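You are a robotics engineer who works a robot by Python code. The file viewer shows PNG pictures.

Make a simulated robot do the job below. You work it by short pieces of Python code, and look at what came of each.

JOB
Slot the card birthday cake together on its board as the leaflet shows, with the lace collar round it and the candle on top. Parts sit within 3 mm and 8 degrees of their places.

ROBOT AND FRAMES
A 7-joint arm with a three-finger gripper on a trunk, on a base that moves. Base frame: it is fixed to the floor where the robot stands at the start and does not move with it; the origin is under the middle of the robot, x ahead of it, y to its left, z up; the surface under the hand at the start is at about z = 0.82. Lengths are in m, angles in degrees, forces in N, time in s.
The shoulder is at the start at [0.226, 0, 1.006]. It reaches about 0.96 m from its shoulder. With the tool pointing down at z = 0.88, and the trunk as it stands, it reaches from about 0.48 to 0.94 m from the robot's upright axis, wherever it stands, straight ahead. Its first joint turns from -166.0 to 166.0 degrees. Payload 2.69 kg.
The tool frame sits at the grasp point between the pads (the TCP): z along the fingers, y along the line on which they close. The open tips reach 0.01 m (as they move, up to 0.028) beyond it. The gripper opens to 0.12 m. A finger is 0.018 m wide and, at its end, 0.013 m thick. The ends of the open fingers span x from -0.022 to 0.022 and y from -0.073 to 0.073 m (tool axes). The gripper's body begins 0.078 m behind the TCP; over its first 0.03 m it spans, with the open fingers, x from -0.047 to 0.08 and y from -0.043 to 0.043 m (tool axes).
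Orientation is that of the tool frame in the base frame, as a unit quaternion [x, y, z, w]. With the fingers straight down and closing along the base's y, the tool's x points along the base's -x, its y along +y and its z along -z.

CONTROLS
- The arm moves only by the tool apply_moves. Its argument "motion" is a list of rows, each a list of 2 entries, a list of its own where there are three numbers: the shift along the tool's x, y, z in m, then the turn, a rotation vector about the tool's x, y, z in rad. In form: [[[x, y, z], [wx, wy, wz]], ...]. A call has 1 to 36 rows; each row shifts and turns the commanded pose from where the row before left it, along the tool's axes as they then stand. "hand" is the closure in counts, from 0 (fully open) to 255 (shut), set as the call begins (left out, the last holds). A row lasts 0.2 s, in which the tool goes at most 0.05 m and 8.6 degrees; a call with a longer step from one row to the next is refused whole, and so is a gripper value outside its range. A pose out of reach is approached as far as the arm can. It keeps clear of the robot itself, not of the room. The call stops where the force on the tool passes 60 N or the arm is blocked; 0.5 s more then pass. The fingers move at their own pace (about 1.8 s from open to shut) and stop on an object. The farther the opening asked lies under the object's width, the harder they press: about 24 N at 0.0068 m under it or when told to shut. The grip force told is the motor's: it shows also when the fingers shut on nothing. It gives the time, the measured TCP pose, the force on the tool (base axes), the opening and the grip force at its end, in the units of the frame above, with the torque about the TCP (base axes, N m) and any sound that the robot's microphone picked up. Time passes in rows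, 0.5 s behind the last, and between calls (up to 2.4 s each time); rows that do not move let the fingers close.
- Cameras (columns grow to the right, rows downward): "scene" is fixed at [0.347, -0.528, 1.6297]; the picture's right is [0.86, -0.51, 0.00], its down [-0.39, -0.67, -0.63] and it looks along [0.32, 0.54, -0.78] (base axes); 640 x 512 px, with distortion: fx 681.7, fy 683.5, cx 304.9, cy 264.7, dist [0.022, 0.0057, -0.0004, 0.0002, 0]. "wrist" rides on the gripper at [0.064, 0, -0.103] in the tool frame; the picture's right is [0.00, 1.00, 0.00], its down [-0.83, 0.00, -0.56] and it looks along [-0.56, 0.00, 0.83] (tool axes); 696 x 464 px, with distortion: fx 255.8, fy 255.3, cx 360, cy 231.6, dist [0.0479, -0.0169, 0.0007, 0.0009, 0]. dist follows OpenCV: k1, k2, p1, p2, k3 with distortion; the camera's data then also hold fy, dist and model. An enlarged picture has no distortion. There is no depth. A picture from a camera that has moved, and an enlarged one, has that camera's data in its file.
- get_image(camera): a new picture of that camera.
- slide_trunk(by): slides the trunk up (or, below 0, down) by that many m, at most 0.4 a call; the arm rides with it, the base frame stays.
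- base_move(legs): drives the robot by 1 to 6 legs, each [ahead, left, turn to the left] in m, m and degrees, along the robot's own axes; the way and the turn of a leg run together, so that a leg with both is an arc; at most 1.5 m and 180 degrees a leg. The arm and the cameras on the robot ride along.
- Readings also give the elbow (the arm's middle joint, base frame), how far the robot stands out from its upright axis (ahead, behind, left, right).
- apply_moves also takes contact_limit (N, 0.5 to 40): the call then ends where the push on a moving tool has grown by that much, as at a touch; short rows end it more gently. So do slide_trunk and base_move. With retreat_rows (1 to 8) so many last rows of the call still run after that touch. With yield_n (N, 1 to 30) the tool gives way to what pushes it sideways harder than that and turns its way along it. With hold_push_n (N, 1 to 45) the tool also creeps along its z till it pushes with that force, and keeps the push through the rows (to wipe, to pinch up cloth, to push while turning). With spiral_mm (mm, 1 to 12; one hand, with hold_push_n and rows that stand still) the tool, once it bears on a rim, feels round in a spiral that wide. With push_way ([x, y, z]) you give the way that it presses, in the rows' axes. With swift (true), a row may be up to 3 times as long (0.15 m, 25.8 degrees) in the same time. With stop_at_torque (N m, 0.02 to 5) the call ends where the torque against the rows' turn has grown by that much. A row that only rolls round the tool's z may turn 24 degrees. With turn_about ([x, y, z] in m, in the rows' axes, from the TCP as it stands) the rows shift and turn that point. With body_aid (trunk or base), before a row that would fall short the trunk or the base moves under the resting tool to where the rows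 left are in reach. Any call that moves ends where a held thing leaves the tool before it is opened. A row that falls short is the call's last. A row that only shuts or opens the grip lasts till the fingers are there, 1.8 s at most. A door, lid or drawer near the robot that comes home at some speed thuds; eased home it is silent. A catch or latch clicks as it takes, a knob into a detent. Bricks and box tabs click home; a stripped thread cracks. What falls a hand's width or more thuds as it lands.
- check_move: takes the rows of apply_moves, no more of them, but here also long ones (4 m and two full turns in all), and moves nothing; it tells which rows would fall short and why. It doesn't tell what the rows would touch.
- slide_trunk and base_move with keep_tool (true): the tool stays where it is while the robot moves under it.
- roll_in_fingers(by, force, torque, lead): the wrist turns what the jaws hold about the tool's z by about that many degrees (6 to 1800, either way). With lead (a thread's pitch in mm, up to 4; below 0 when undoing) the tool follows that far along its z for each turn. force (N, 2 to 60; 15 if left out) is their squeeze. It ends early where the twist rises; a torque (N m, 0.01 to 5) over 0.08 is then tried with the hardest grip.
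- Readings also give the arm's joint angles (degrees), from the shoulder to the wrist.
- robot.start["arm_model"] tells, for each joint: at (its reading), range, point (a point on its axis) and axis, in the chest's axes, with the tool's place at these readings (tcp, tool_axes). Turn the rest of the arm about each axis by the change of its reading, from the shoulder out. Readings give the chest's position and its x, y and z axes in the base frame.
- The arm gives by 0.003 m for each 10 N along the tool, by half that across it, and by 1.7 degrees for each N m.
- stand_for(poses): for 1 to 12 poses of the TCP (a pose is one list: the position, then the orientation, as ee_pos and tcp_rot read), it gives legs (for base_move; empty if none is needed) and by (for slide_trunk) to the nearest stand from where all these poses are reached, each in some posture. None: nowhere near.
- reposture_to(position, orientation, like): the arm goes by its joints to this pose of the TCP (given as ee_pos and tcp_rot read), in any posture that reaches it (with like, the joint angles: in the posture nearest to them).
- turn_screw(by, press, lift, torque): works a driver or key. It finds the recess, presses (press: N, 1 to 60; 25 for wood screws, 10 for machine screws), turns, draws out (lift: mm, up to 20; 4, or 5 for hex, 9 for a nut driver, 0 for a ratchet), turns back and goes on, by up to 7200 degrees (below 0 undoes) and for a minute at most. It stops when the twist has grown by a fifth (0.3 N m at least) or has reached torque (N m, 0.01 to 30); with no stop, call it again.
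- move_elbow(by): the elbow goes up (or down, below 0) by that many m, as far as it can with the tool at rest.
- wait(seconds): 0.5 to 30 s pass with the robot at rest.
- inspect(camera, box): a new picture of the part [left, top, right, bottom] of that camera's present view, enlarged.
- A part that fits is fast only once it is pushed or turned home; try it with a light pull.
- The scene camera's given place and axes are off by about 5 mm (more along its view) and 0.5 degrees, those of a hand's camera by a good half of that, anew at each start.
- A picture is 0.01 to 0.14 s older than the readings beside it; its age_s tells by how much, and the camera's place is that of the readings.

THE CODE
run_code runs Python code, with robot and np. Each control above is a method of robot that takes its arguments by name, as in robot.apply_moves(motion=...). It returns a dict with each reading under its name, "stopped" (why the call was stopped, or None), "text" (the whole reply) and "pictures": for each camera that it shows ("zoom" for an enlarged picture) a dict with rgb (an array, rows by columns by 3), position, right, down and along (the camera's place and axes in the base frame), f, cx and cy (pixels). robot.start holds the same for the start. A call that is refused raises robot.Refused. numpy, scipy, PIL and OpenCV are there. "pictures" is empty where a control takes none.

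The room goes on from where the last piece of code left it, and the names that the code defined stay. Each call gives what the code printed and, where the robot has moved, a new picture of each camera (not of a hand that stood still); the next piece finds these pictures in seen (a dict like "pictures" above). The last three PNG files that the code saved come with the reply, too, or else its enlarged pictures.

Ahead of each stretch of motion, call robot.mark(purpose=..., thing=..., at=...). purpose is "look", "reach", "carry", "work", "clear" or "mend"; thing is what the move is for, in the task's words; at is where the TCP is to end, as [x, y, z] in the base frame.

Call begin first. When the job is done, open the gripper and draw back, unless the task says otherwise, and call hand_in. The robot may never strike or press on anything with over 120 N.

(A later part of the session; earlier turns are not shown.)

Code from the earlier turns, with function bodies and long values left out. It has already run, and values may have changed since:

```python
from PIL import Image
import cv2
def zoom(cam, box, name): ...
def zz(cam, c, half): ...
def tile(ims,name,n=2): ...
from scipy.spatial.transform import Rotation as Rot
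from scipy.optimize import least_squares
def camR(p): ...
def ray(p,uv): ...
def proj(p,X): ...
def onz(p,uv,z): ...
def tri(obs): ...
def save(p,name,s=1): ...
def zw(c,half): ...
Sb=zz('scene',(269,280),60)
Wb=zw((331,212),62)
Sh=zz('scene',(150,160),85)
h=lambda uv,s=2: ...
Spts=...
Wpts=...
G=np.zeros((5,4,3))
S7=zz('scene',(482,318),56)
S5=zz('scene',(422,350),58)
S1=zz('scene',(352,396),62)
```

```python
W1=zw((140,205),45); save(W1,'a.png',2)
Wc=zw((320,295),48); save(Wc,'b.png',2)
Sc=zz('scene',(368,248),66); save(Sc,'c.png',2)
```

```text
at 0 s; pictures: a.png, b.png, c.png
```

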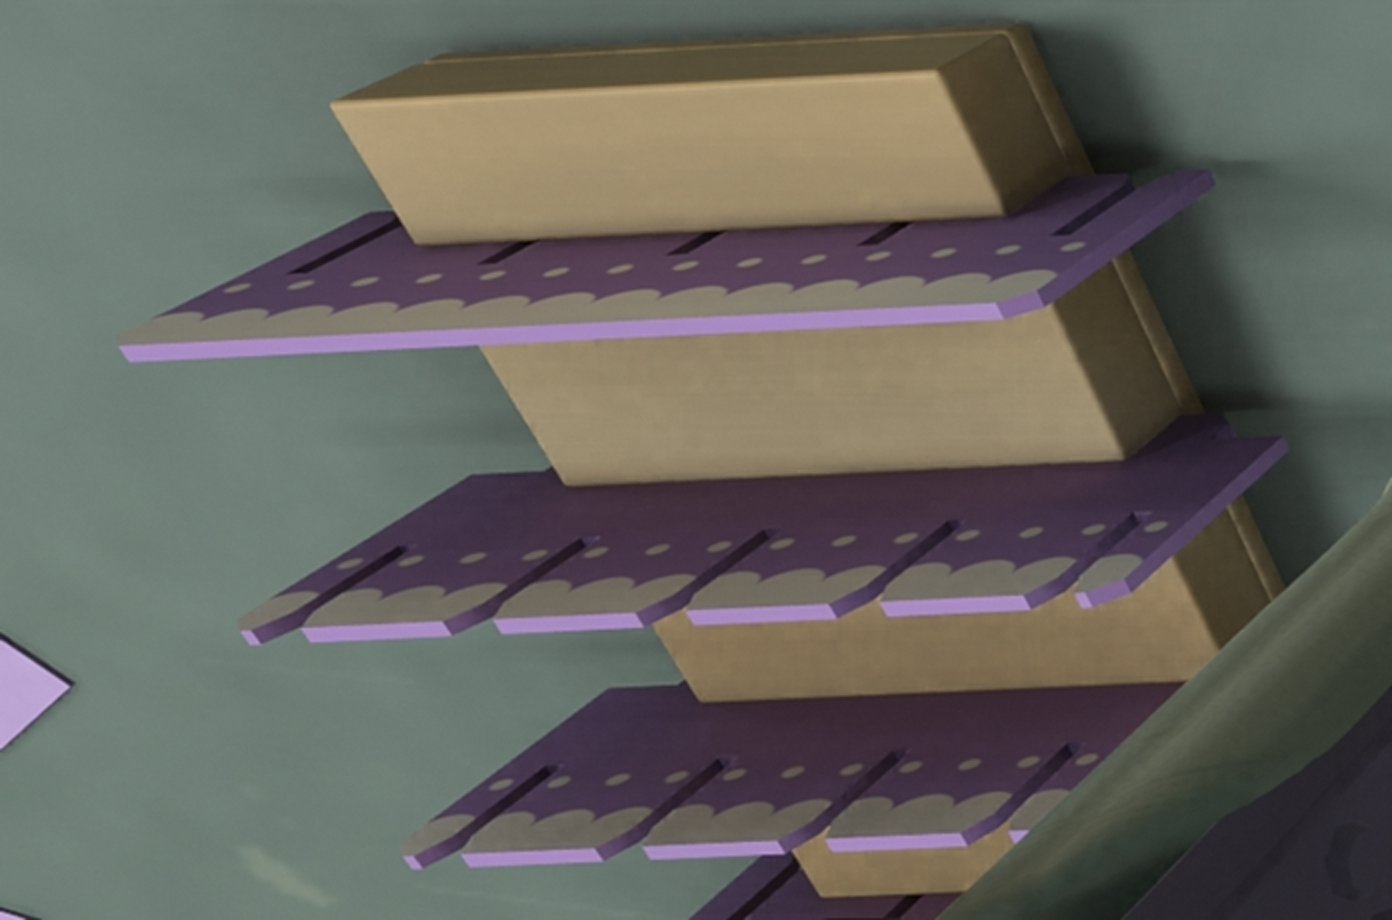

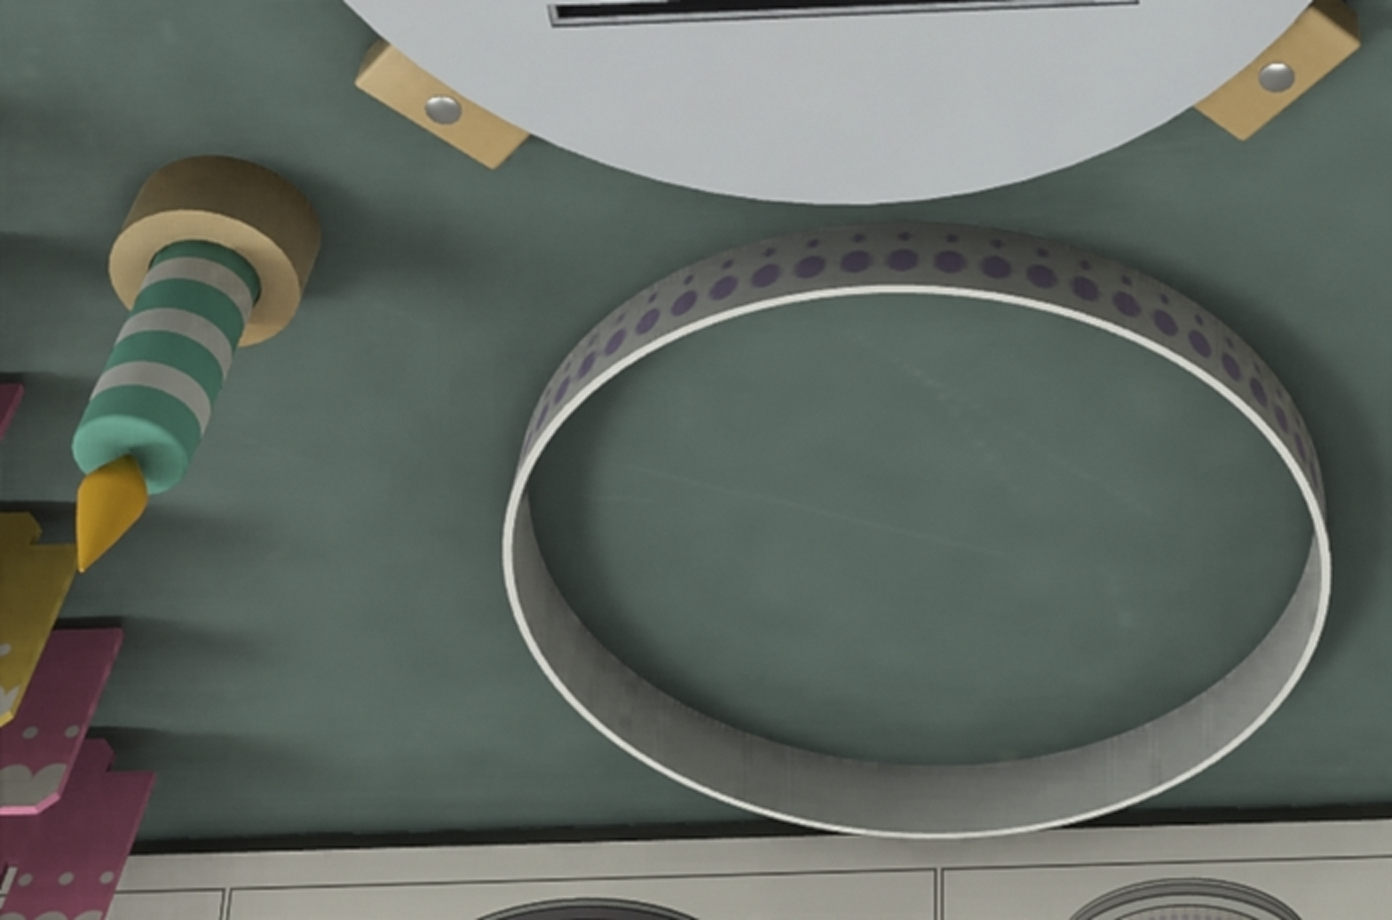

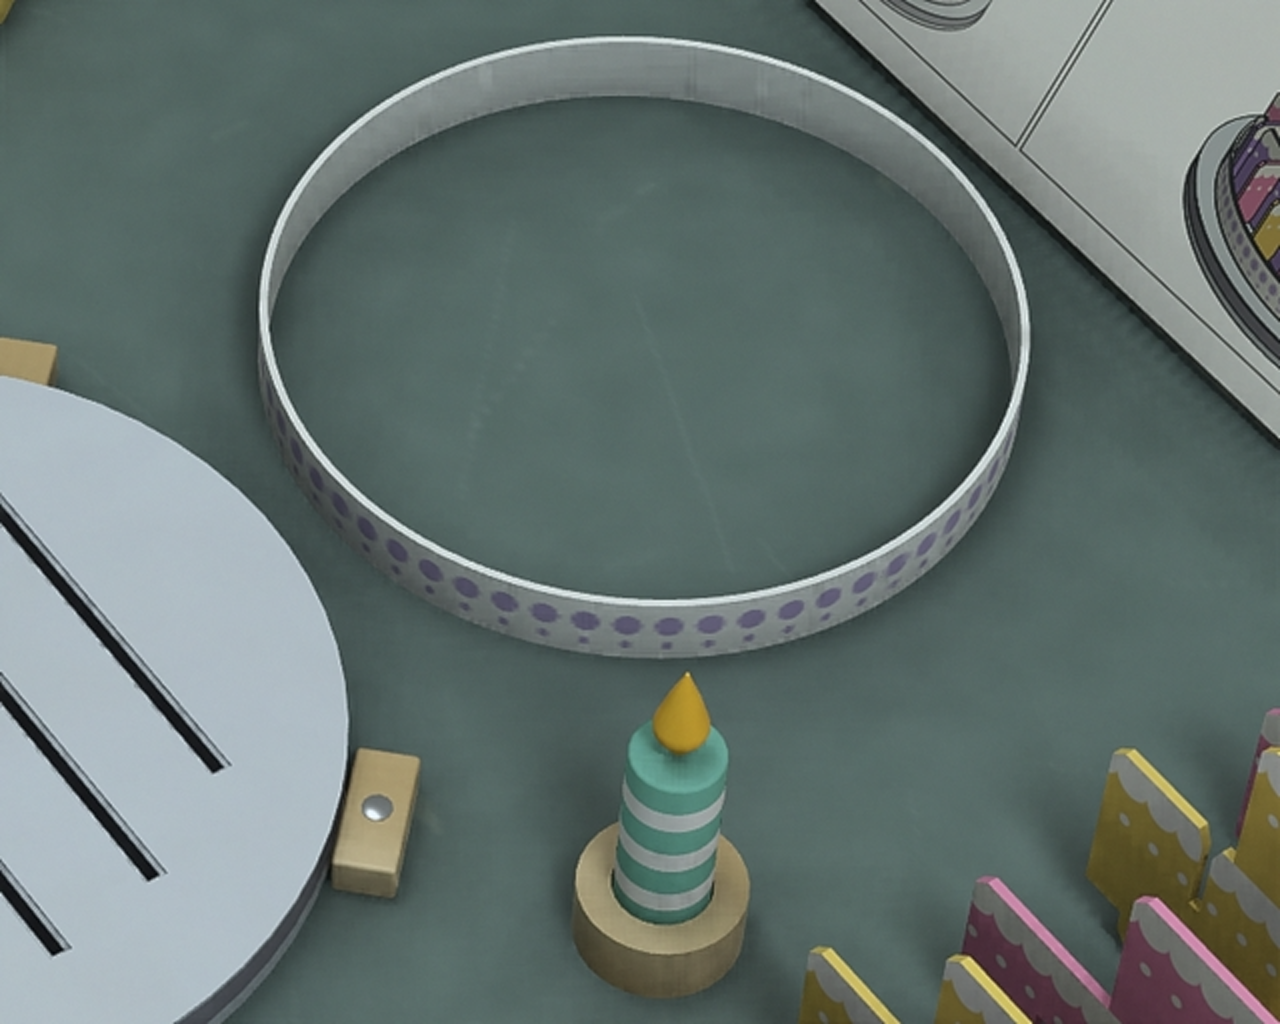

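```python
def isscene(p): return abs(p['position'][2]-1.6297)<1e-3 and abs(p['position'][1]+0.528)<1e-3
CAL={'s':np.zeros(6),'w':np.zeros(6)}
def orth(R):
    U,_,V=np.linalg.svd(R);return U@V
def cor(p,cal=None):
    cal=cal or CAL
    c=cal['s'] if isscene(p) else cal['w']
    R=orth(camR(p)); q=dict(p)
    q['position']=np.array(p['position'])+R@c[:3]
    R2=R@Rot.from_rotvec(c[3:]).as_matrix()
    q['right'],q['down'],q['along']=R2.T
    return q
def Rz(a): return Rot.from_euler('z',a,degrees=True).as_matrix()
def boardpts(b):
    cx,cy,cz,yaw,pitch,l0,l1,l2,w=b
    P=[]
    for i in range(5):
        l=[l2,l1,l0,l1,l2][i]
        for sy,sx in [(1,-1),(1,1),(-1,-1),(-1,1)]:
            P.append([(i-2)*pitch+sx*w/2,sy*l/2,0])
    return np.array(P)@Rz(yaw).T+[cx,cy,cz]
Bobs=[(Sb,list(range(20)),h(np.array(Spts).reshape(-1,2))),(Wb,list(range(20)),h(np.array(Wpts).reshape(-1,2)))]
F={'r0a':[(S1,h((116,567))),(W1,h((938,70)))],'r0b':[(S1,h((392,953))),(W1,h((330,102)))],'r0c':[(S1,h((216,510))),(W1,h((1004,214)))],'r0d':[(S1,h((495,892))),(W1,h((416,244)))],
'r1c':[(S1,h((395,401))),(W1,h((1125,459)))],'r1d':[(S1,h((680,772))),(W1,h((567,485)))],'r2d':[(S1,h((860,655))),(W1,h((703,702)))],'r3d':[(S1,h((1035,543))),(W1,h((821,897)))],
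'tip':[(Sc,h((688,673))),(Wc,h((81,572)))],'c9':[(S7,h((472,128))),(Wc,h((153,771)))]}
for n,s,w in zip('abcd',[(102,392),(763,66),(1195,564),(505,940)],[(1052,155),(1060,777),(420,802),(265,194)]): F['s'+n]=[(Sb,h(s)),(Wb,h(w))]
B0=np.array([0.616,0.038,0.831,3.75,0.024,0.129,0.121,0.093,0.0047])
EXTRA=[]
def bundle(verbose=True):
    global B0,FX
    names=list(F)
    X0=np.array([tri([(cor(p),uv) for p,uv in F[n]])[0] for n in names])
    x0=np.r_[CAL['s'],CAL['w'],B0,X0.ravel()]
    def res(x):
        cal={'s':x[:6],'w':x[6:12]};b=x[12:21];X=x[21:].reshape(-1,3)
        r=[x[:3]/[0.004,0.004,0.007],x[3:6]/np.radians(0.4),x[6:9]/[0.002,0.002,0.003],x[9:12]/np.radians(0.25)]
        P=boardpts(b);cc={}
        def C(p):
            if id(p) not in cc: cc[id(p)]=cor(p,cal)
            return cc[id(p)]
        for p,idx,uv in Bobs: r.append((proj(C(p),P[idx])-uv).ravel()/0.6)
        for n,Xn in zip(names,X):
            for p,uv in F[n]: r.append((proj(C(p),Xn)[0]-uv)/1.0)
        zr=[Xn[2] for n,Xn in zip(names,X) if n[0]=='r']
        r.append((np.array(zr)-np.mean(zr))/0.0003)
        for f in EXTRA: r.append(f(cal,b,dict(zip(names,X))))
        return np.concatenate(r)
    s=least_squares(res,x0,x_scale='jac')
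    cov=np.linalg.inv(s.jac.T@s.jac);sd=np.sqrt(np.diag(cov))
    CAL['s']=s.x[:6].copy();CAL['w']=s.x[6:12].copy();B0=s.x[12:21].copy();FX=dict(zip(names,s.x[21:].reshape(-1,3)))
    if verbose:
        print('rms',np.sqrt(np.mean(s.fun**2)),'max',np.abs(s.fun).max())
        for k,o in (('s',0),('w',6)): print(k,CAL[k][:3]*1000,np.degrees(CAL[k][3:]),'sd',sd[o:o+3]*1000,np.degrees(sd[o+3:o+6]))
        print('B',B0,'\nsd',sd[12:21])
    return s
s=bundle()
for n in FX: print(n,FX[n])
```

```text
rms 0.4609290070814906 max 1.8012970086580065
s [2.7067 3.5275 4.7486] [-0.1733 -0.1935  0.1317] sd [3.0073 2.7019 6.3763] [0.1084 0.1574 0.1716]
w [ 0.7248  0.18   -2.0475] [-0.0908 -0.1494 -0.0017] sd [1.9515 1.8591 2.7365] [0.1451 0.1518 0.1686]
B [0.6162 0.0363 0.8259 3.2956 0.0242 0.1316 0.123  0.0944 0.0046] 
sd [0.0029 0.0021 0.004  0.1992 0.0002 0.0012 0.0011 0.0008 0.0001]
r0a [ 0.5366 -0.1624  0.8309]
r0b [ 0.5408 -0.2382  0.8309]
r0c [ 0.555  -0.1618  0.831 ]
r0d [ 0.5592 -0.2376  0.8308]
r1c [ 0.5892 -0.1596  0.831 ]
r1d [ 0.5935 -0.2355  0.8308]
r2d [ 0.6279 -0.2334  0.8309]
r3d [ 0.662  -0.2316  0.831 ]
tip [ 0.7233 -0.0739  0.8908]
c9 [ 0.8622 -0.1121  0.826 ]
sa [0.543  0.1013 0.8233]
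sb [0.681  0.1091 0.8235]
sc [ 0.6889 -0.0289  0.8232]
sd [ 0.5507 -0.0367  0.823 ]
at 0 s; pictures: none, as the robot has not moved
```

```python
def rackframe():
    global RO,RYAW,RP
    d=FX['r3d']-FX['r0d']; RP=np.linalg.norm(d[:2])/3; RYAW=np.degrees(np.arctan2(d[1],d[0]))
    RO=(FX['r0c']+FX['r0d'])/2   # near wall of the first groove, top of the rack
rackframe();print(RO,RYAW,RP)
def rectify(p,O,U,V,ur,vr,ppm=6,grid=10,interp=cv2.INTER_CUBIC):
    us=np.arange(ur[0],ur[1],1/ppm);vs=np.arange(vr[1],vr[0],-1/ppm)
    uu,vv=np.meshgrid(us,vs)
    X=O+uu[...,None]*np.array(U)/1000+vv[...,None]*np.array(V)/1000
    q=cor(p)
    if 'dist' in q: uv=proj(q,X.reshape(-1,3))
    else:
        c=(X.reshape(-1,3)-q['position'])@camR(q); uv=c[:,:2]/c[:,2:]*q['f']+[q['cx'],q['cy']]
    uv=uv.reshape(len(vs),len(us),2).astype(np.float32)
    im=cv2.remap(p['rgb'],uv[...,0],uv[...,1],interp)
    if grid:
        ov=im.copy()
        for u in range(int(np.ceil(ur[0]/grid))*grid,int(ur[1]),grid):
            x=int(round((u-ur[0])*ppm));cv2.line(ov,(x,0),(x,im.shape[0]),(255,255,255),1);cv2.putText(im,str(u),(x+2,12),0,0.4,(255,255,0),1);cv2.putText(ov,str(u),(x+2,12),0,0.4,(255,255,0),1)
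        for v in range(int(np.ceil(vr[0]/grid))*grid,int(vr[1]),grid):
            y=int(round((vr[1]-v)*ppm));cv2.line(ov,(0,y),(im.shape[1],y),(255,255,255),1);cv2.putText(im,str(v),(2,y-2),0,0.4,(255,255,0),1);cv2.putText(ov,str(v),(2,y-2),0,0.4,(255,255,0),1)
        im=cv2.addWeighted(im,0.75,ov,0.25,0)
    return im
R_=Rz(RYAW)
ims=[]
for i,p in [(7,S7),(8,S7),(5,S5),(4,S5),(2,S1),(3,S1)]:
    ims.append(rectify(p,RO+R_[:,0]*(i*RP+0.0003),-R_[:,1],[0,0,1],(-90,90),(-20,65),7))
tile(ims[:2],'a.png',1);tile(ims[2:4],'b.png',1);tile(ims[4:],'c.png',1)
```

```text
[ 0.5571 -0.1997  0.8309] 3.321806277528695 0.03431897615551901
at 0 s; pictures: a.png, b.png, c.png
```

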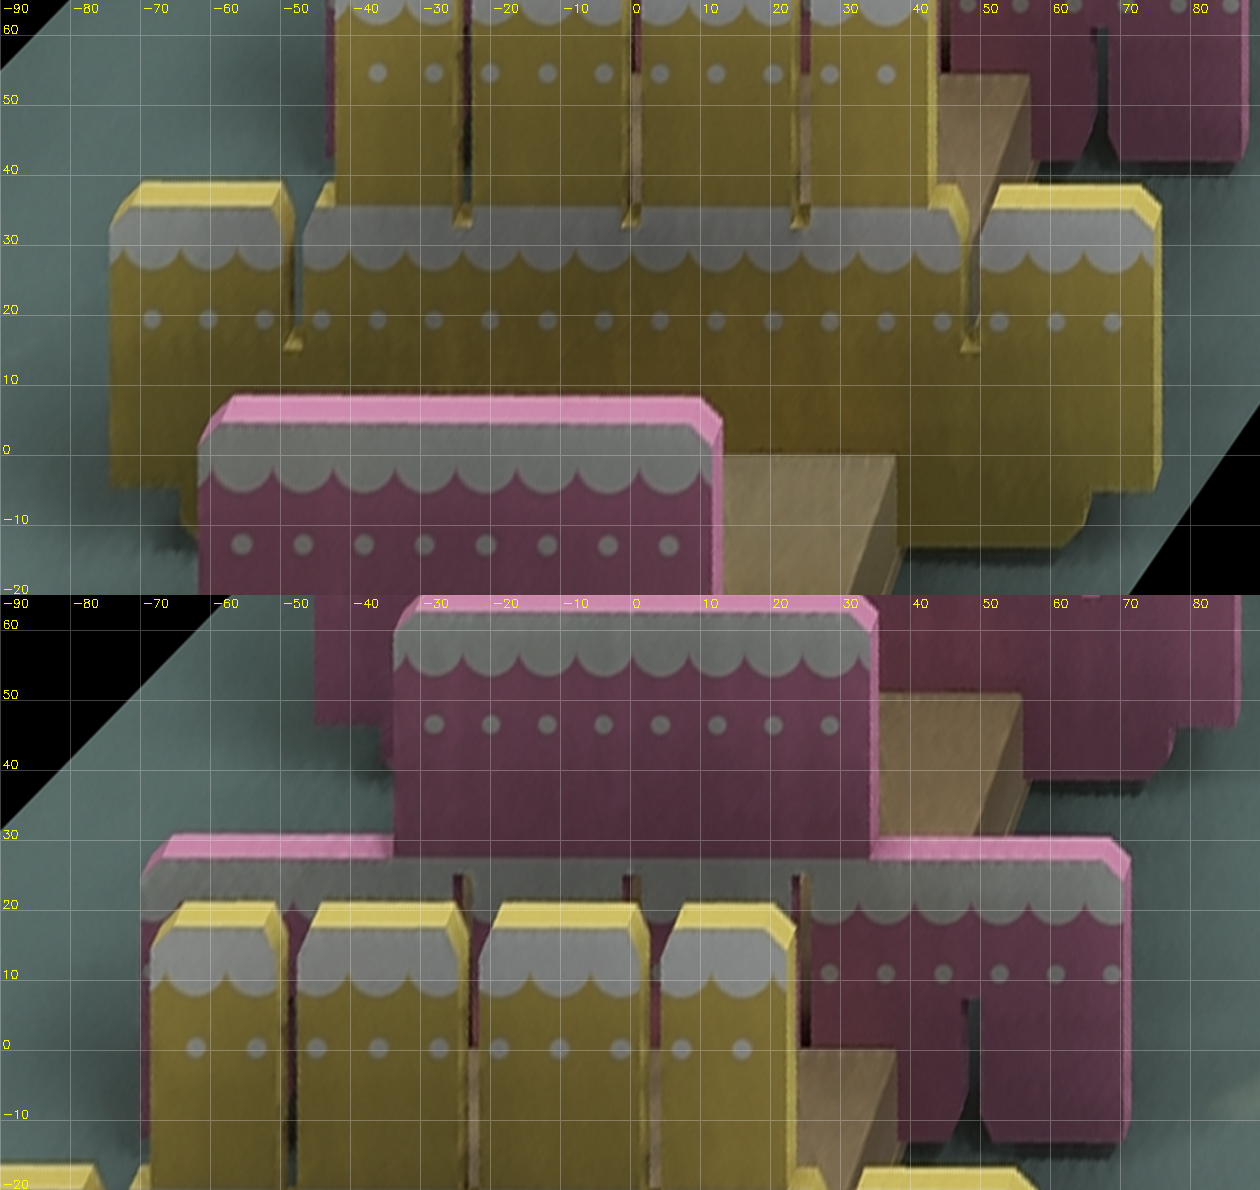

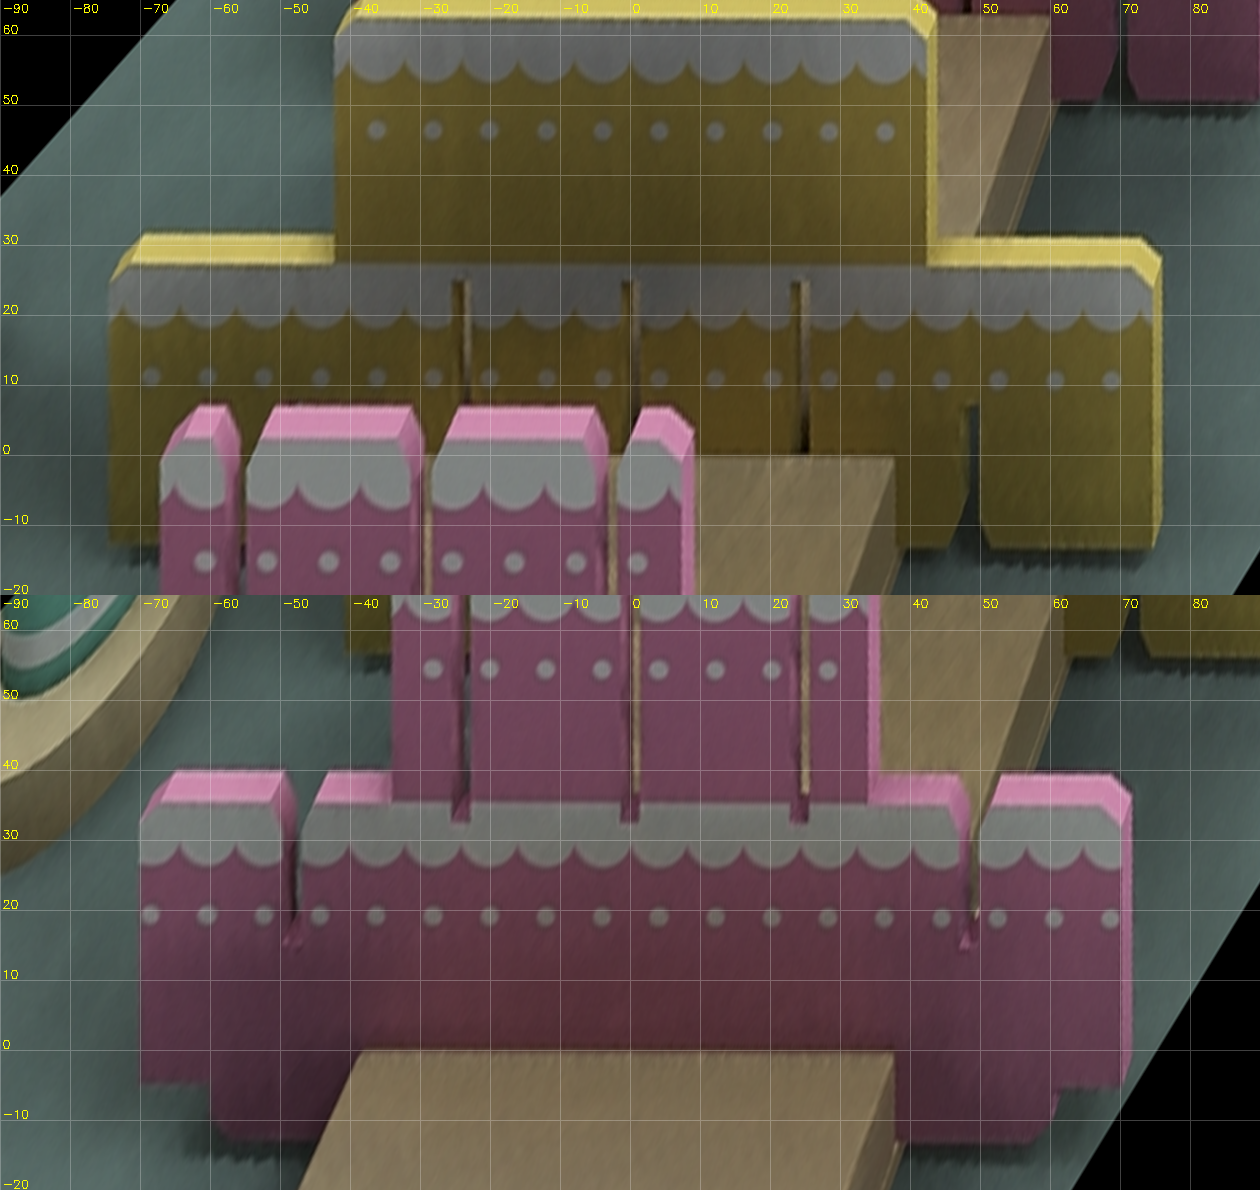

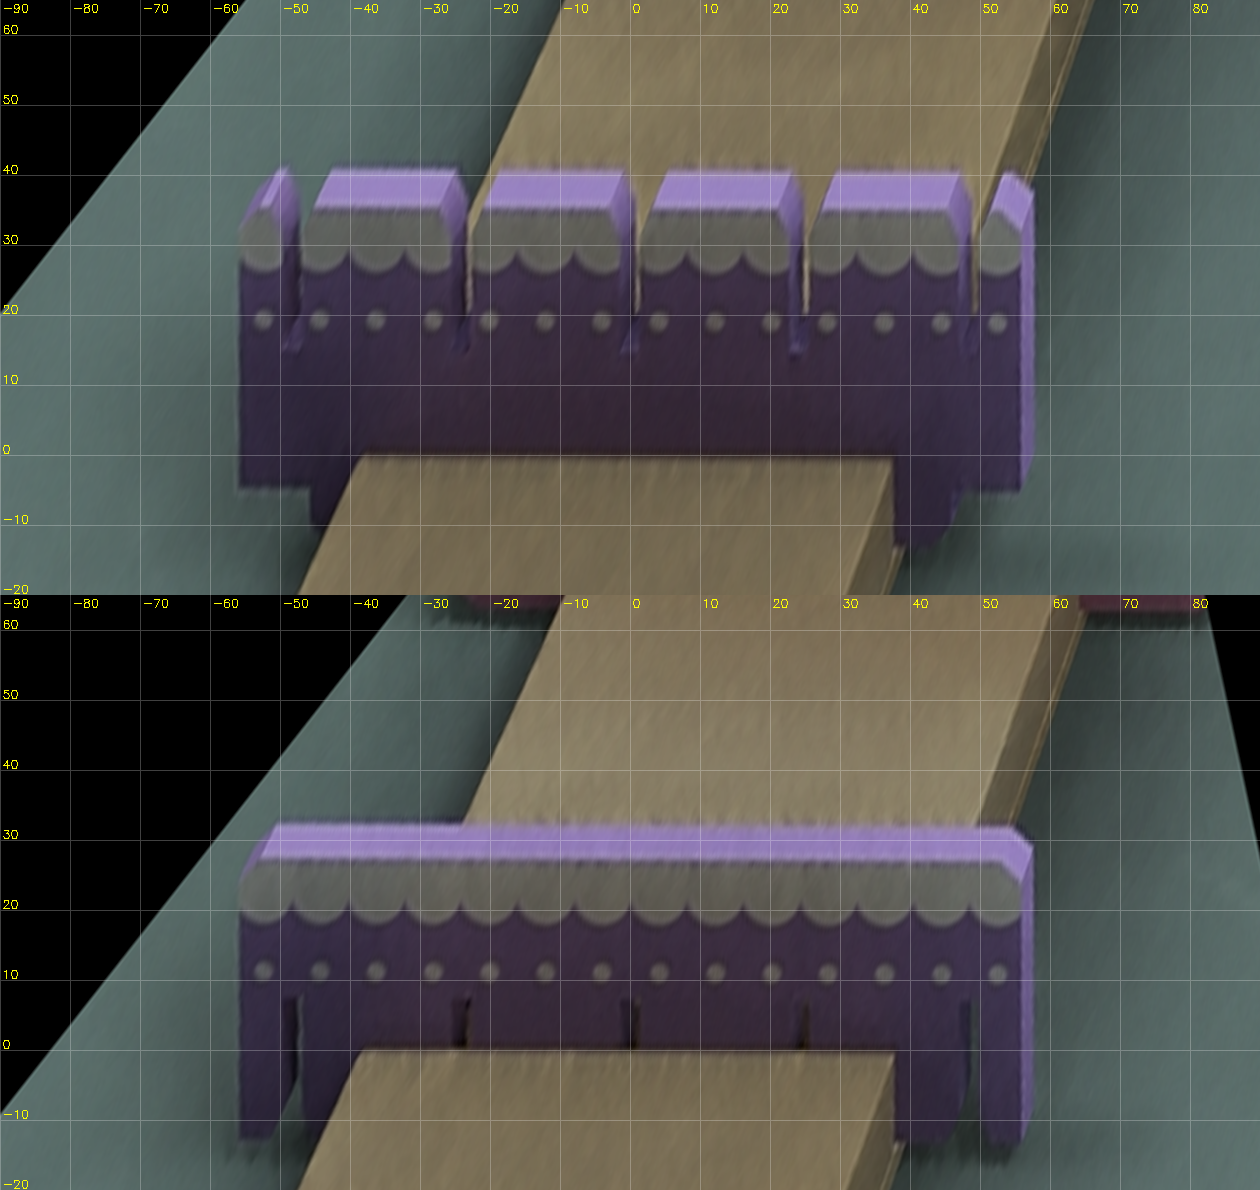

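```python
def Rt(psi):
    c,s=np.cos(np.radians(psi)),np.sin(np.radians(psi));return np.array([[c,s,0],[s,-c,0],[0,0,-1.]])
last=robot.start
def pose(r=None):
    r=r or last
    return np.array(r['ee_pos'],float),Rot.from_quat(r['tcp_rot']).as_matrix()
def rows_from(P0,R0,poses):
    rows=[]
    for P,R in poses:
        rows.append([(R0.T@(P-P0)).tolist(),Rot.from_matrix(R0.T@R).as_rotvec().tolist()]);P0,R0=P,R
    return rows
AM=robot.start['arm_model']
def fk(q,chest=np.array([0.125,-0.0002,1.0057])):
    P=np.array(AM['tcp']);R=np.array(AM['tool_axes']).T;pts=np.array(AM['point'],float).copy()
    for i in range(6,-1,-1):
        a=np.array(AM['axis'][i]);a=a/np.linalg.norm(a);o=np.array(AM['point'][i])
        M=Rot.from_rotvec(a*np.radians(q[i]-AM['at'][i])).as_matrix()
        P=o+M@(P-o);R=M@R;pts[i+1:]=o+(pts[i+1:]-o)@M.T
    return P+chest,R,pts+chest
P0,R0=pose()
for psi in (93.3,273.3):
    ps=[(P0+(np.array([0.798,-0.186,0.96])-P0)*t,Rt(180+(psi-180)*t)) for t in np.linspace(0,1,14)[1:]]
    ps+=[(np.array(x),Rt(psi)) for x in [(0.798,-0.186,0.90),(0.867,-0.18,0.97),(0.867,-0.18,0.90),(0.56,-0.2,0.96),(0.56,-0.2,0.87),(0.568,0.035,0.97),(0.568,0.035,0.88)]]
    ps+=[(np.array((0.616,0.036,1.0)),Rt(183.3))]
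    r=robot.check_move(motion=rows_from(P0,R0,ps));print(psi,r['text'])
sc0=robot.start['pictures']['scene']
print('leaflet foot',onz(cor(sc0),[(374,167),(561,341)],0.817))
print('collar',onz(cor(Sc),h([(262,310),(1027,335),(620,40),(660,603)]),0.834))
```

```text
93.3 would fall short: row 9, 10, 11, 12, 13, 14, 15, 16, 17, 19, 20, 21 (row 9: joint 6, 7 at its end (1 is at the shoulder); short by 0.006 m and 1.0 degrees; another posture of the arm reaches the last pose; with body_aid the robot looks for a place from which the rows are in reach)
273.3 every row is in reach
leaflet foot [[ 0.8853  0.1563  0.817 ]
 [ 0.912  -0.2657  0.817 ]]
collar [[ 0.7308  0.0826  0.834 ]
 [ 0.8594 -0.0014  0.834 ]
 [ 0.8355  0.1099  0.834 ]
 [ 0.7573 -0.0216  0.834 ]]
at 0 s; pictures: scene, wrist
```

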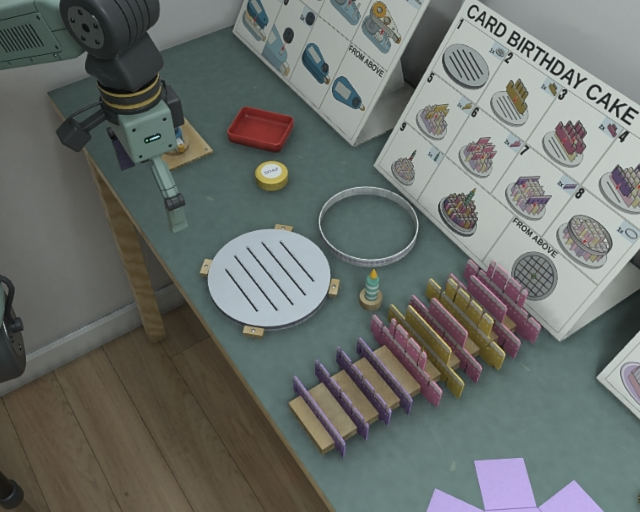

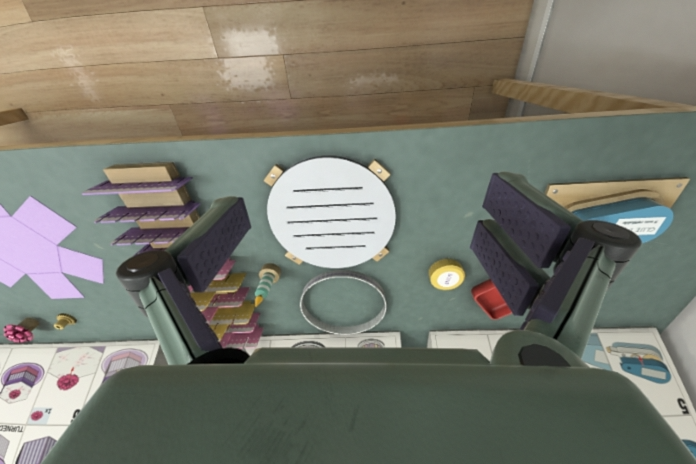

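```python
from scipy.spatial.transform import Slerp
LOG=[]
def psi_of(R): return np.degrees(np.arctan2(R[1,0],R[0,0]))%360
def tilt_of(R): return np.degrees(R[:2,2])
def rep(r):
    P,R=pose(r)
    print('P',P,'psi %.2f'%psi_of(R),'tilt',tilt_of(R).round(2),'F',r['contact_force'],'M',r['moment'],'gap',r['finger_gap'],'gf',r['grasp_force'],'stop',r['stopped'])
    for l in r['text'].split('\n'):
        if l.split(':')[0] not in ('time_s','ee_pos','tcp_rot','contact_force','moment','finger_gap','grasp_force','joint angles','elbow','trunk travel left (down, up)','robot x, y, heading','stands out','chest position','chest axes'): print('   >',l)
def do(rows,**kw):
    global last
    last=robot.apply_moves(motion=rows,**kw);LOG.append(last);rep(last);return last
def plan(wps,R1=None,v=0.04,w=7.5,blend=0.04,rot=(0,1),start=None,nmin=2):
    P0,R0=start or pose()
    if R1 is None: R1=R0
    pts=[P0]+[np.array(p,float) for p in wps]
    dense=[pts[0]]
    for i in range(1,len(pts)-1):
        a,b,c=pts[i-1:i+2];bl=blend[i-1] if np.ndim(blend) else blend
        la,lc=np.linalg.norm(b-a),np.linalg.norm(c-b)
        A=b+(a-b)/la*min(bl,la*(0.5 if i>1 else 1));C=b+(c-b)/lc*min(bl,lc*(0.5 if i<len(pts)-2 else 1))
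        dense+=[(1-t)**2*A+2*t*(1-t)*b+t*t*C for t in np.linspace(0,1,20)]
    dense.append(pts[-1]);dense=np.array(dense)
    s=np.r_[0,np.cumsum(np.linalg.norm(np.diff(dense,axis=0),axis=1)+1e-9)];s/=s[-1]
    rv=Rot.from_matrix(R0.T@R1).as_rotvec()
    for n in range(nmin,80):
        ramp=min(3.0,n/2)
        wt=np.minimum(1,np.minimum(np.arange(n)+0.7,n-np.arange(n)-0.5)/ramp);u=np.cumsum(wt)/wt.sum()
        Ps=np.array([np.interp(u,s,dense[:,k]) for k in range(3)]).T
        f=np.clip((u-rot[0])/(rot[1]-rot[0]),0,1)
        ps=[(P,R0@Rot.from_rotvec(rv*x).as_matrix()) for P,x in zip(Ps,f)]
        rows=rows_from(P0,R0,ps)
        if max(np.linalg.norm(r[0]) for r in rows)<=v and max(np.linalg.norm(r[1]) for r in rows)<=np.radians(w): break
    return rows,ps
def go(wps,R1=None,v=0.04,w=7.5,blend=0.04,rot=(0,1),pre=0,post=0,**kw):
    rows,ps=plan(wps,R1,v,w,blend,rot)
    z=[[0,0,0],[0,0,0]]
    return do([z]*pre+rows+[z]*post,**kw)
robot.mark(purpose='reach',thing='yellow slot-up card',at=[0.798,-0.186,0.96])
r=go([(0.798,-0.186,0.96)],Rt(273.3),hand=222)
print(r['text'])
```

```text
P [ 0.7968 -0.1886  0.9609] psi 273.24 tilt [ 0.08 -0.08] F [-0.2, 0.8, 0.2] M [0.01, -0.03, -0.01] gap 0.0157 gf 0.1 stop None
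   > joints allow a turn about the tool's z of: [140.0, -210.0]
time_s: 3.7
ee_pos: [0.7968, -0.1886, 0.9609]
tcp_rot: [0.727, -0.687, 0.001, 0.0]
contact_force: [-0.2, 0.8, 0.2]
moment: [0.01, -0.03, -0.01]
finger_gap: 0.0157
grasp_force: 0.1
joint angles: [-18.9, 111.4, 89.7, 70.2, 69.8, 97.3, 34.1]
elbow: [0.5544, 0.0764, 1.1384]
joints allow a turn about the tool's z of: [140.0, -210.0]
trunk travel left (down, up): [-0.583, 0.03]
robot x, y, heading: [-0.0046, -0.0008, 0.1]
stands out: [0.847, 0.306, 0.306, 0.306]
chest position: [0.125, -0.0002, 1.0062]
chest axes: [[1.0, 0.0, 0.0], [0.0, 1.0, 0.0], [0.0, 0.0, 1.0]]
at 4 s; pictures: scene, wrist
```

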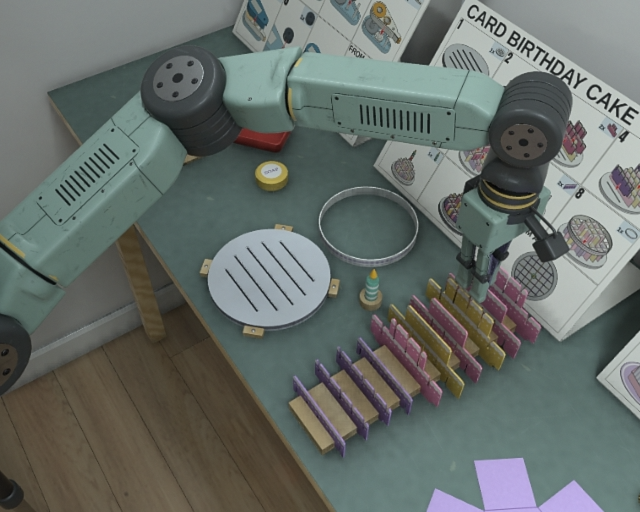

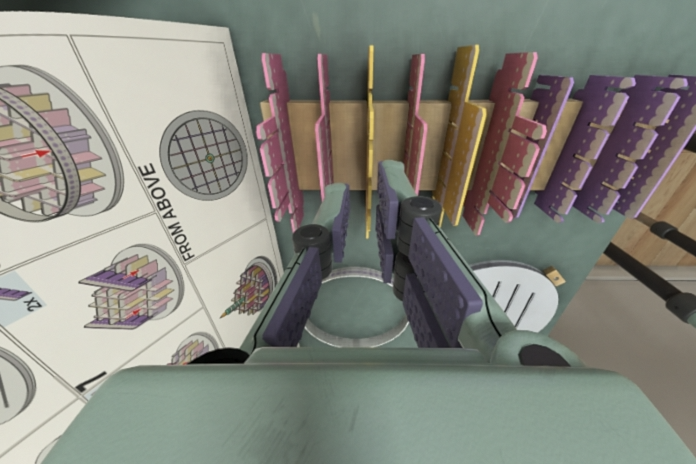

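```python
print({k:v for k,v in seen['wrist'].items() if k!='rgb'})
W2a=zw((365,150),115); save(W2a,'a.png',2)
W2b=zw((518,295),42); save(W2b,'b.png',2)
S2h=zz('scene',(480,265),52); save(S2h,'c.png',2)
pose2=pose()
```

```text
{'position': array([ 0.8006, -0.2512,  1.0643]), 'right': array([-0.9982, -0.0603, -0.0011]), 'down': array([-0.0507,  0.8296,  0.556 ]), 'along': array([-0.0327,  0.5551, -0.8312]), 'f': 255.8, 'cx': 360.0, 'cy': 231.6, 'fy': 255.3, 'dist': array([ 0.0479, -0.0169,  0.0007,  0.0009,  0.    ]), 'model': 'radial', 'age_s': 0.047}
at 4 s; pictures: a.png, b.png, c.png
```

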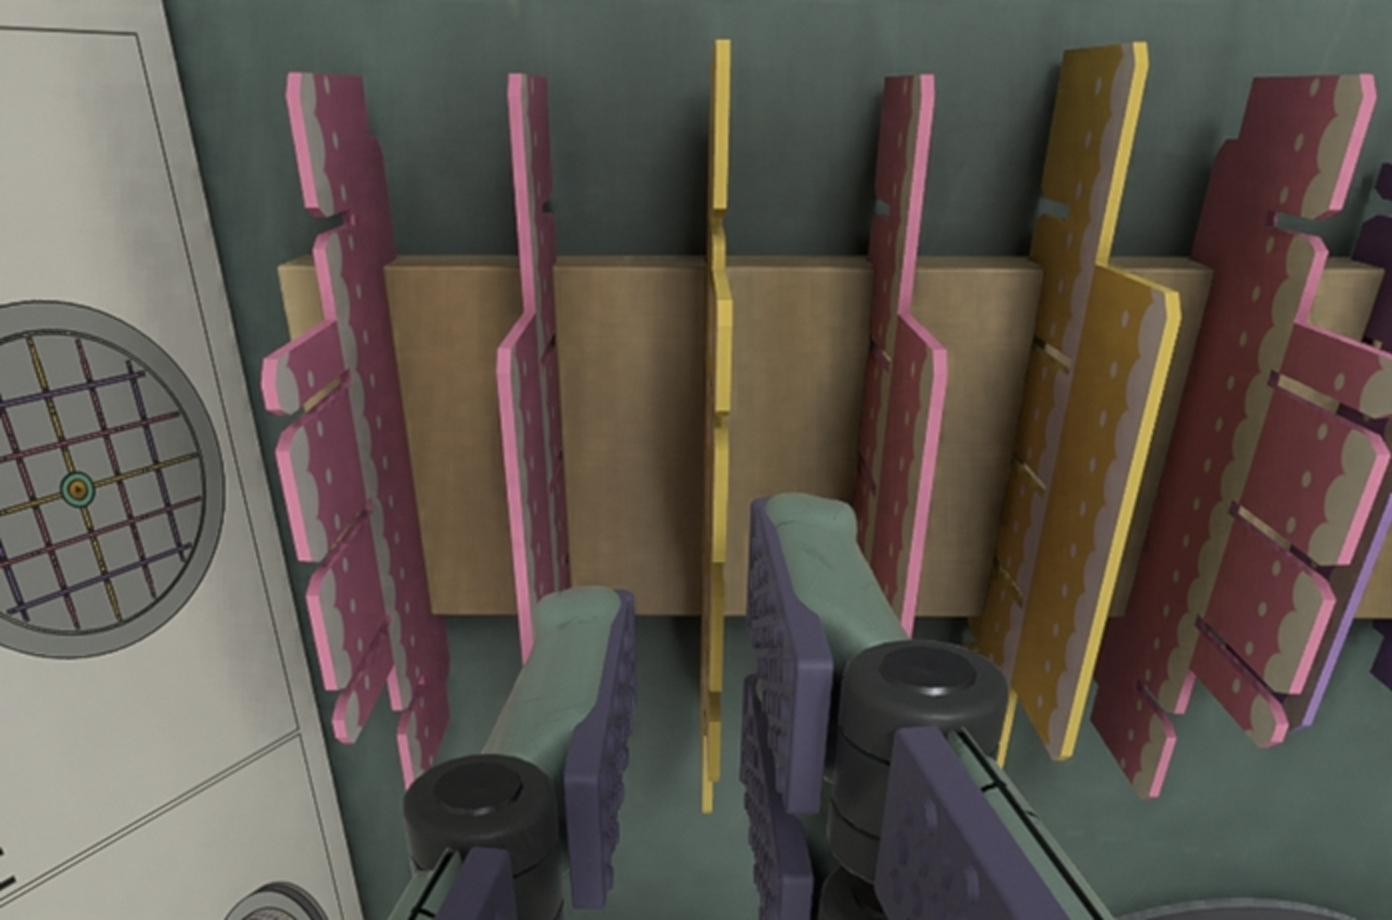

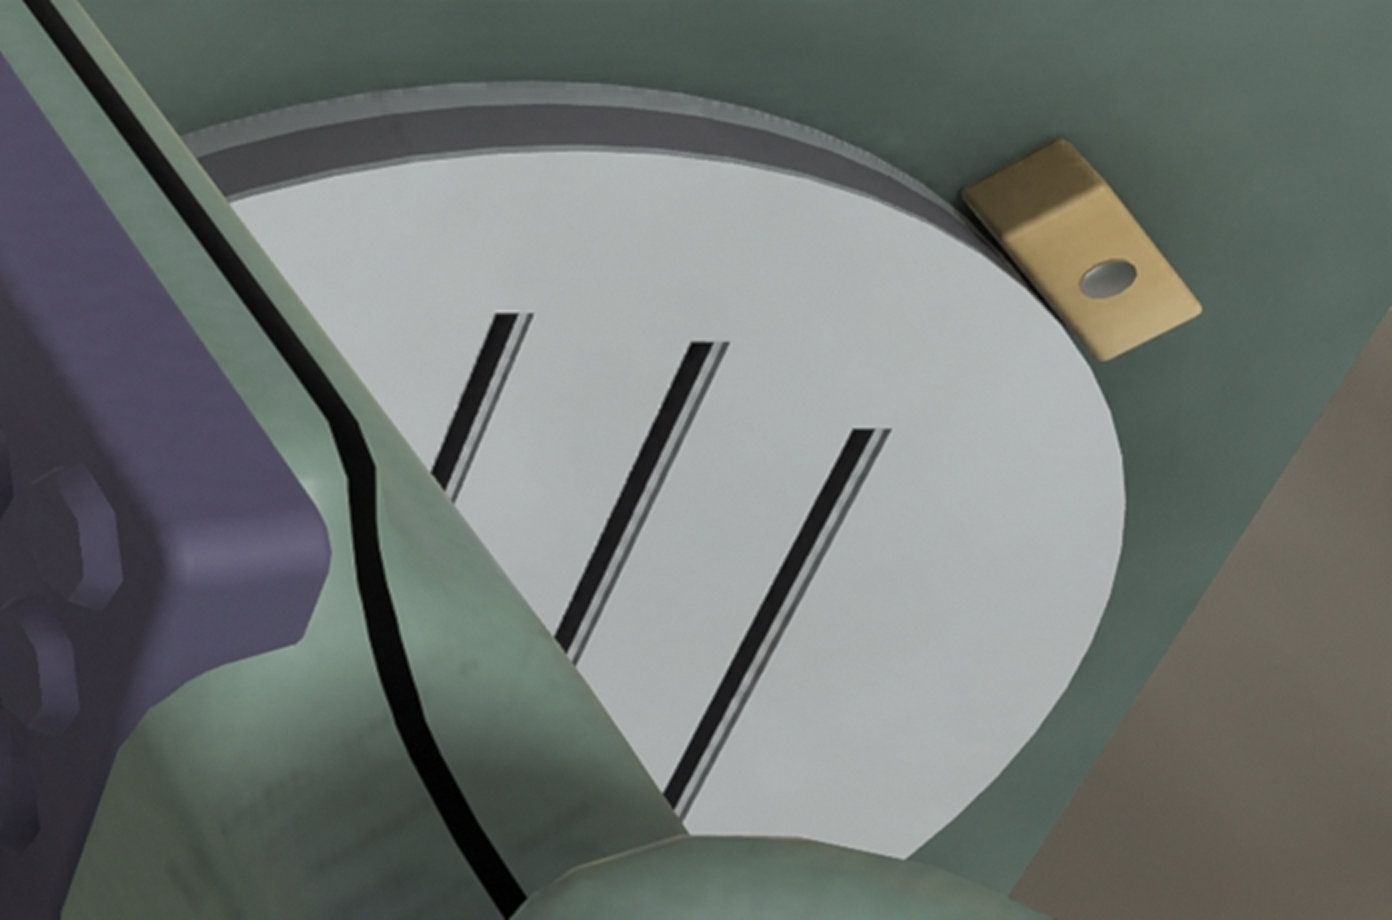

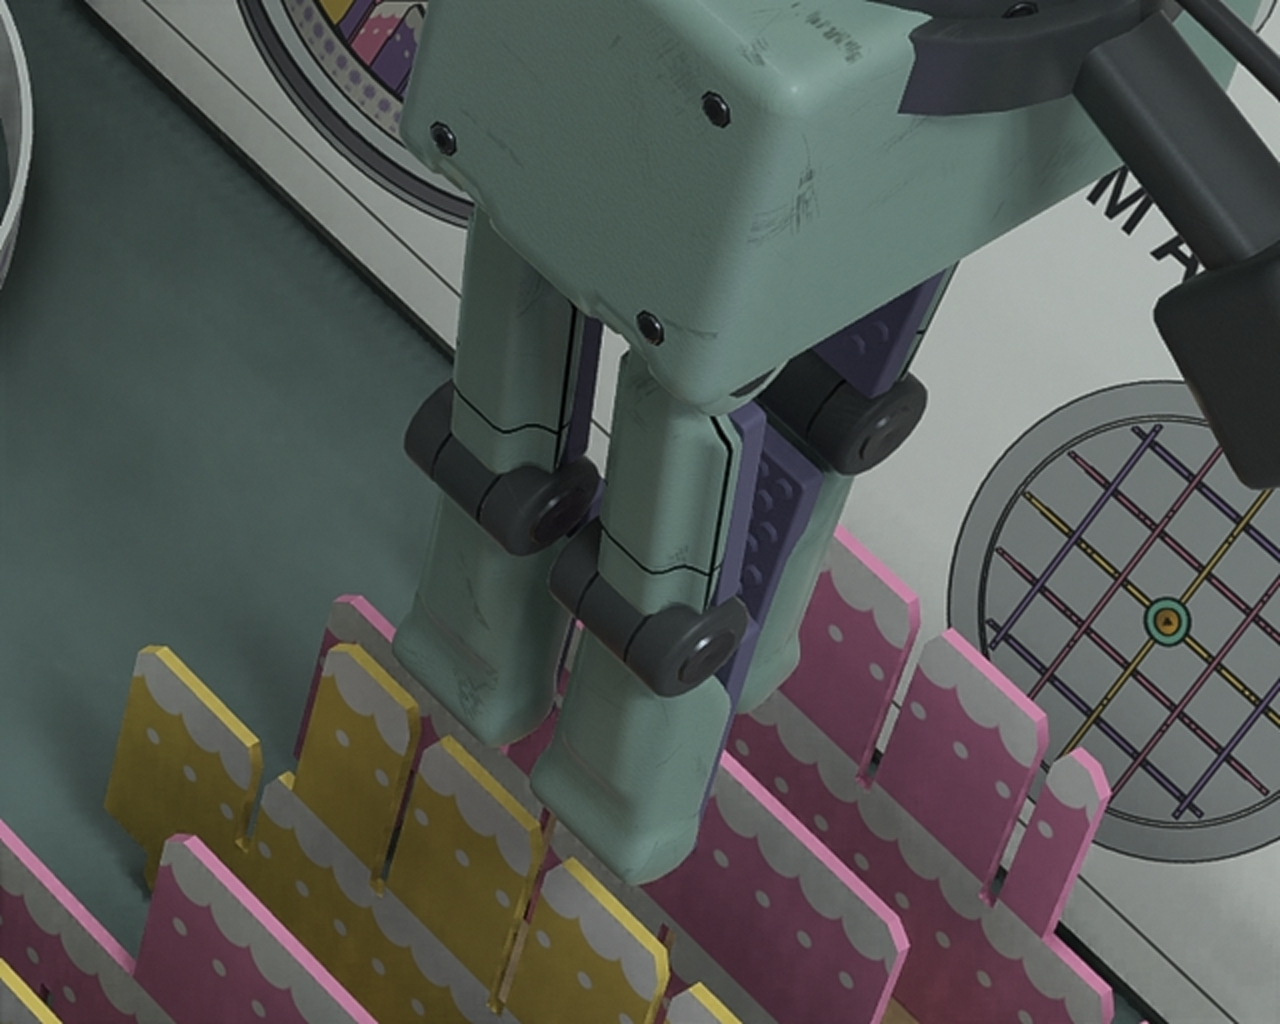

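```python
W2c=zw((590,150),72); save(W2c,'a.png',2)
W2d=zw((362,225),70); save(W2d,'b.png',2)
Bobs.append((W2b,[10,11,6,7,2,3],h([(534,313),(496,313),(730,342),(691,342),(892,429),(854,429)])))
F['sd'].append((W2b,h((1108,278))))
F['r9d']=[(S7,h((956,578))),(W2a,h((385,266)))]
F['r8d']=[(S7,h((790,685))),(W2a,h((554,266)))]
F['leaf']=[(S7,h((1112,128))),(W2a,h((77,489)))]
F['k2']=[(S2h,h((707,655))),(W2a,h((928,667)))]
F['k1']=[(S2h,h((888,428))),(W2a,h((479,783)))]
s=bundle()
for n in FX: print(n,FX[n])
for n in ('k1','k2'): print(n,pose2[1].T@(FX[n]-pose2[0])*1000)
print(np.linalg.norm(FX['r9d']-FX['r0d'])/9)
```

```text
Traceback (most recent call last):
  File "code13", line 1, in <module>
    W2c=zw((590,150),72); save(W2c,'a.png',2)
  File "code4", line 32, in zw
    return robot.inspect(camera='wrist', box=[c[0]-half*1.5,c[1]-half,c[0]+half*1.5,c[1]+half])['pictures']['zoom']
           ~~~~~~~~~~~~~^^^^^^^^^^^^^^^^^^^^^^^^^^^^^^^^^^^^^^^^^^^^^^^^^^^^^^^^^^^^^^^^^^^^^^^
Refused: 698.0 is not a number from 0 to 696
at 4 s; pictures: none, as the robot has not moved
```

```python
def zw(c,half):
    c=(float(np.clip(c[0],half*1.5,696-half*1.5)),float(np.clip(c[1],half,464-half)))
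    return robot.inspect(camera='wrist', box=[c[0]-half*1.5,c[1]-half,c[0]+half*1.5,c[1]+half])['pictures']['zoom']
W2c=zw((590,150),72); save(W2c,'a.png',2)
W2d=zw((362,225),70); save(W2d,'b.png',2)
Bobs.append((W2b,[10,11,6,7,2,3],h([(534,313),(496,313),(730,342),(691,342),(892,429),(854,429)])))
F['sd'].append((W2b,h((1108,278))))
F['r9d']=[(S7,h((956,578))),(W2a,h((385,266)))]
F['r8d']=[(S7,h((790,685))),(W2a,h((554,266)))]
F['leaf']=[(S7,h((1112,128))),(W2a,h((77,489)))]
F['k2']=[(S2h,h((707,655))),(W2a,h((928,667)))]
F['k1']=[(S2h,h((888,428))),(W2a,h((479,783)))]
s=bundle()
for n in FX: print(n,FX[n])
for n in ('k1','k2'): print(n,pose2[1].T@(FX[n]-pose2[0])*1000)
print(np.linalg.norm(FX['r9d']-FX['r0d'])/9)
```

```text
rms 0.5157830985101672 max 1.9965750855217606
s [ 1.8595  3.3029 13.976 ] [-0.1935 -0.2932  0.2171] sd [2.23   1.9247 4.4449] [0.0872 0.1137 0.1355]
w [-0.9286  1.1669 -2.0507] [ 0.1105 -0.3813 -0.0296] sd [0.9871 1.6576 2.2195] [0.0684 0.1048 0.1377]
B [0.6127 0.0338 0.8311 3.2577 0.0238 0.1297 0.1211 0.093  0.0045] 
sd [0.0008 0.0005 0.0025 0.1629 0.0001 0.0006 0.0005 0.0004 0.0001]
r0a [ 0.5343 -0.162   0.8364]
r0b [ 0.5383 -0.2367  0.8365]
r0c [ 0.5524 -0.1614  0.8364]
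r0d [ 0.5565 -0.2361  0.8363]
r1c [ 0.5861 -0.1592  0.8364]
r1d [ 0.5902 -0.234   0.8364]
r2d [ 0.6241 -0.2319  0.8364]
r3d [ 0.6576 -0.2302  0.8365]
tip [ 0.7184 -0.0747  0.8947]
c9 [ 0.8546 -0.1125  0.8309]
sa [0.5407 0.0978 0.8287]
sb [0.6764 0.1053 0.8287]
sc [ 0.6842 -0.0305  0.8283]
sd [ 0.5484 -0.0379  0.8281]
r9d [ 0.8598 -0.219   0.8363]
r8d [ 0.8261 -0.2209  0.8363]
leaf [ 0.9206 -0.1773  0.8593]
k2 [ 0.7773 -0.2098  0.9832]
k1 [ 0.8181 -0.1948  0.9837]
k1 [  7.4236 -20.9743 -22.7476]
k2 [ 20.1331  20.6391 -22.2781]
0.03375835259255917
at 4 s; pictures: a.png, b.png
```

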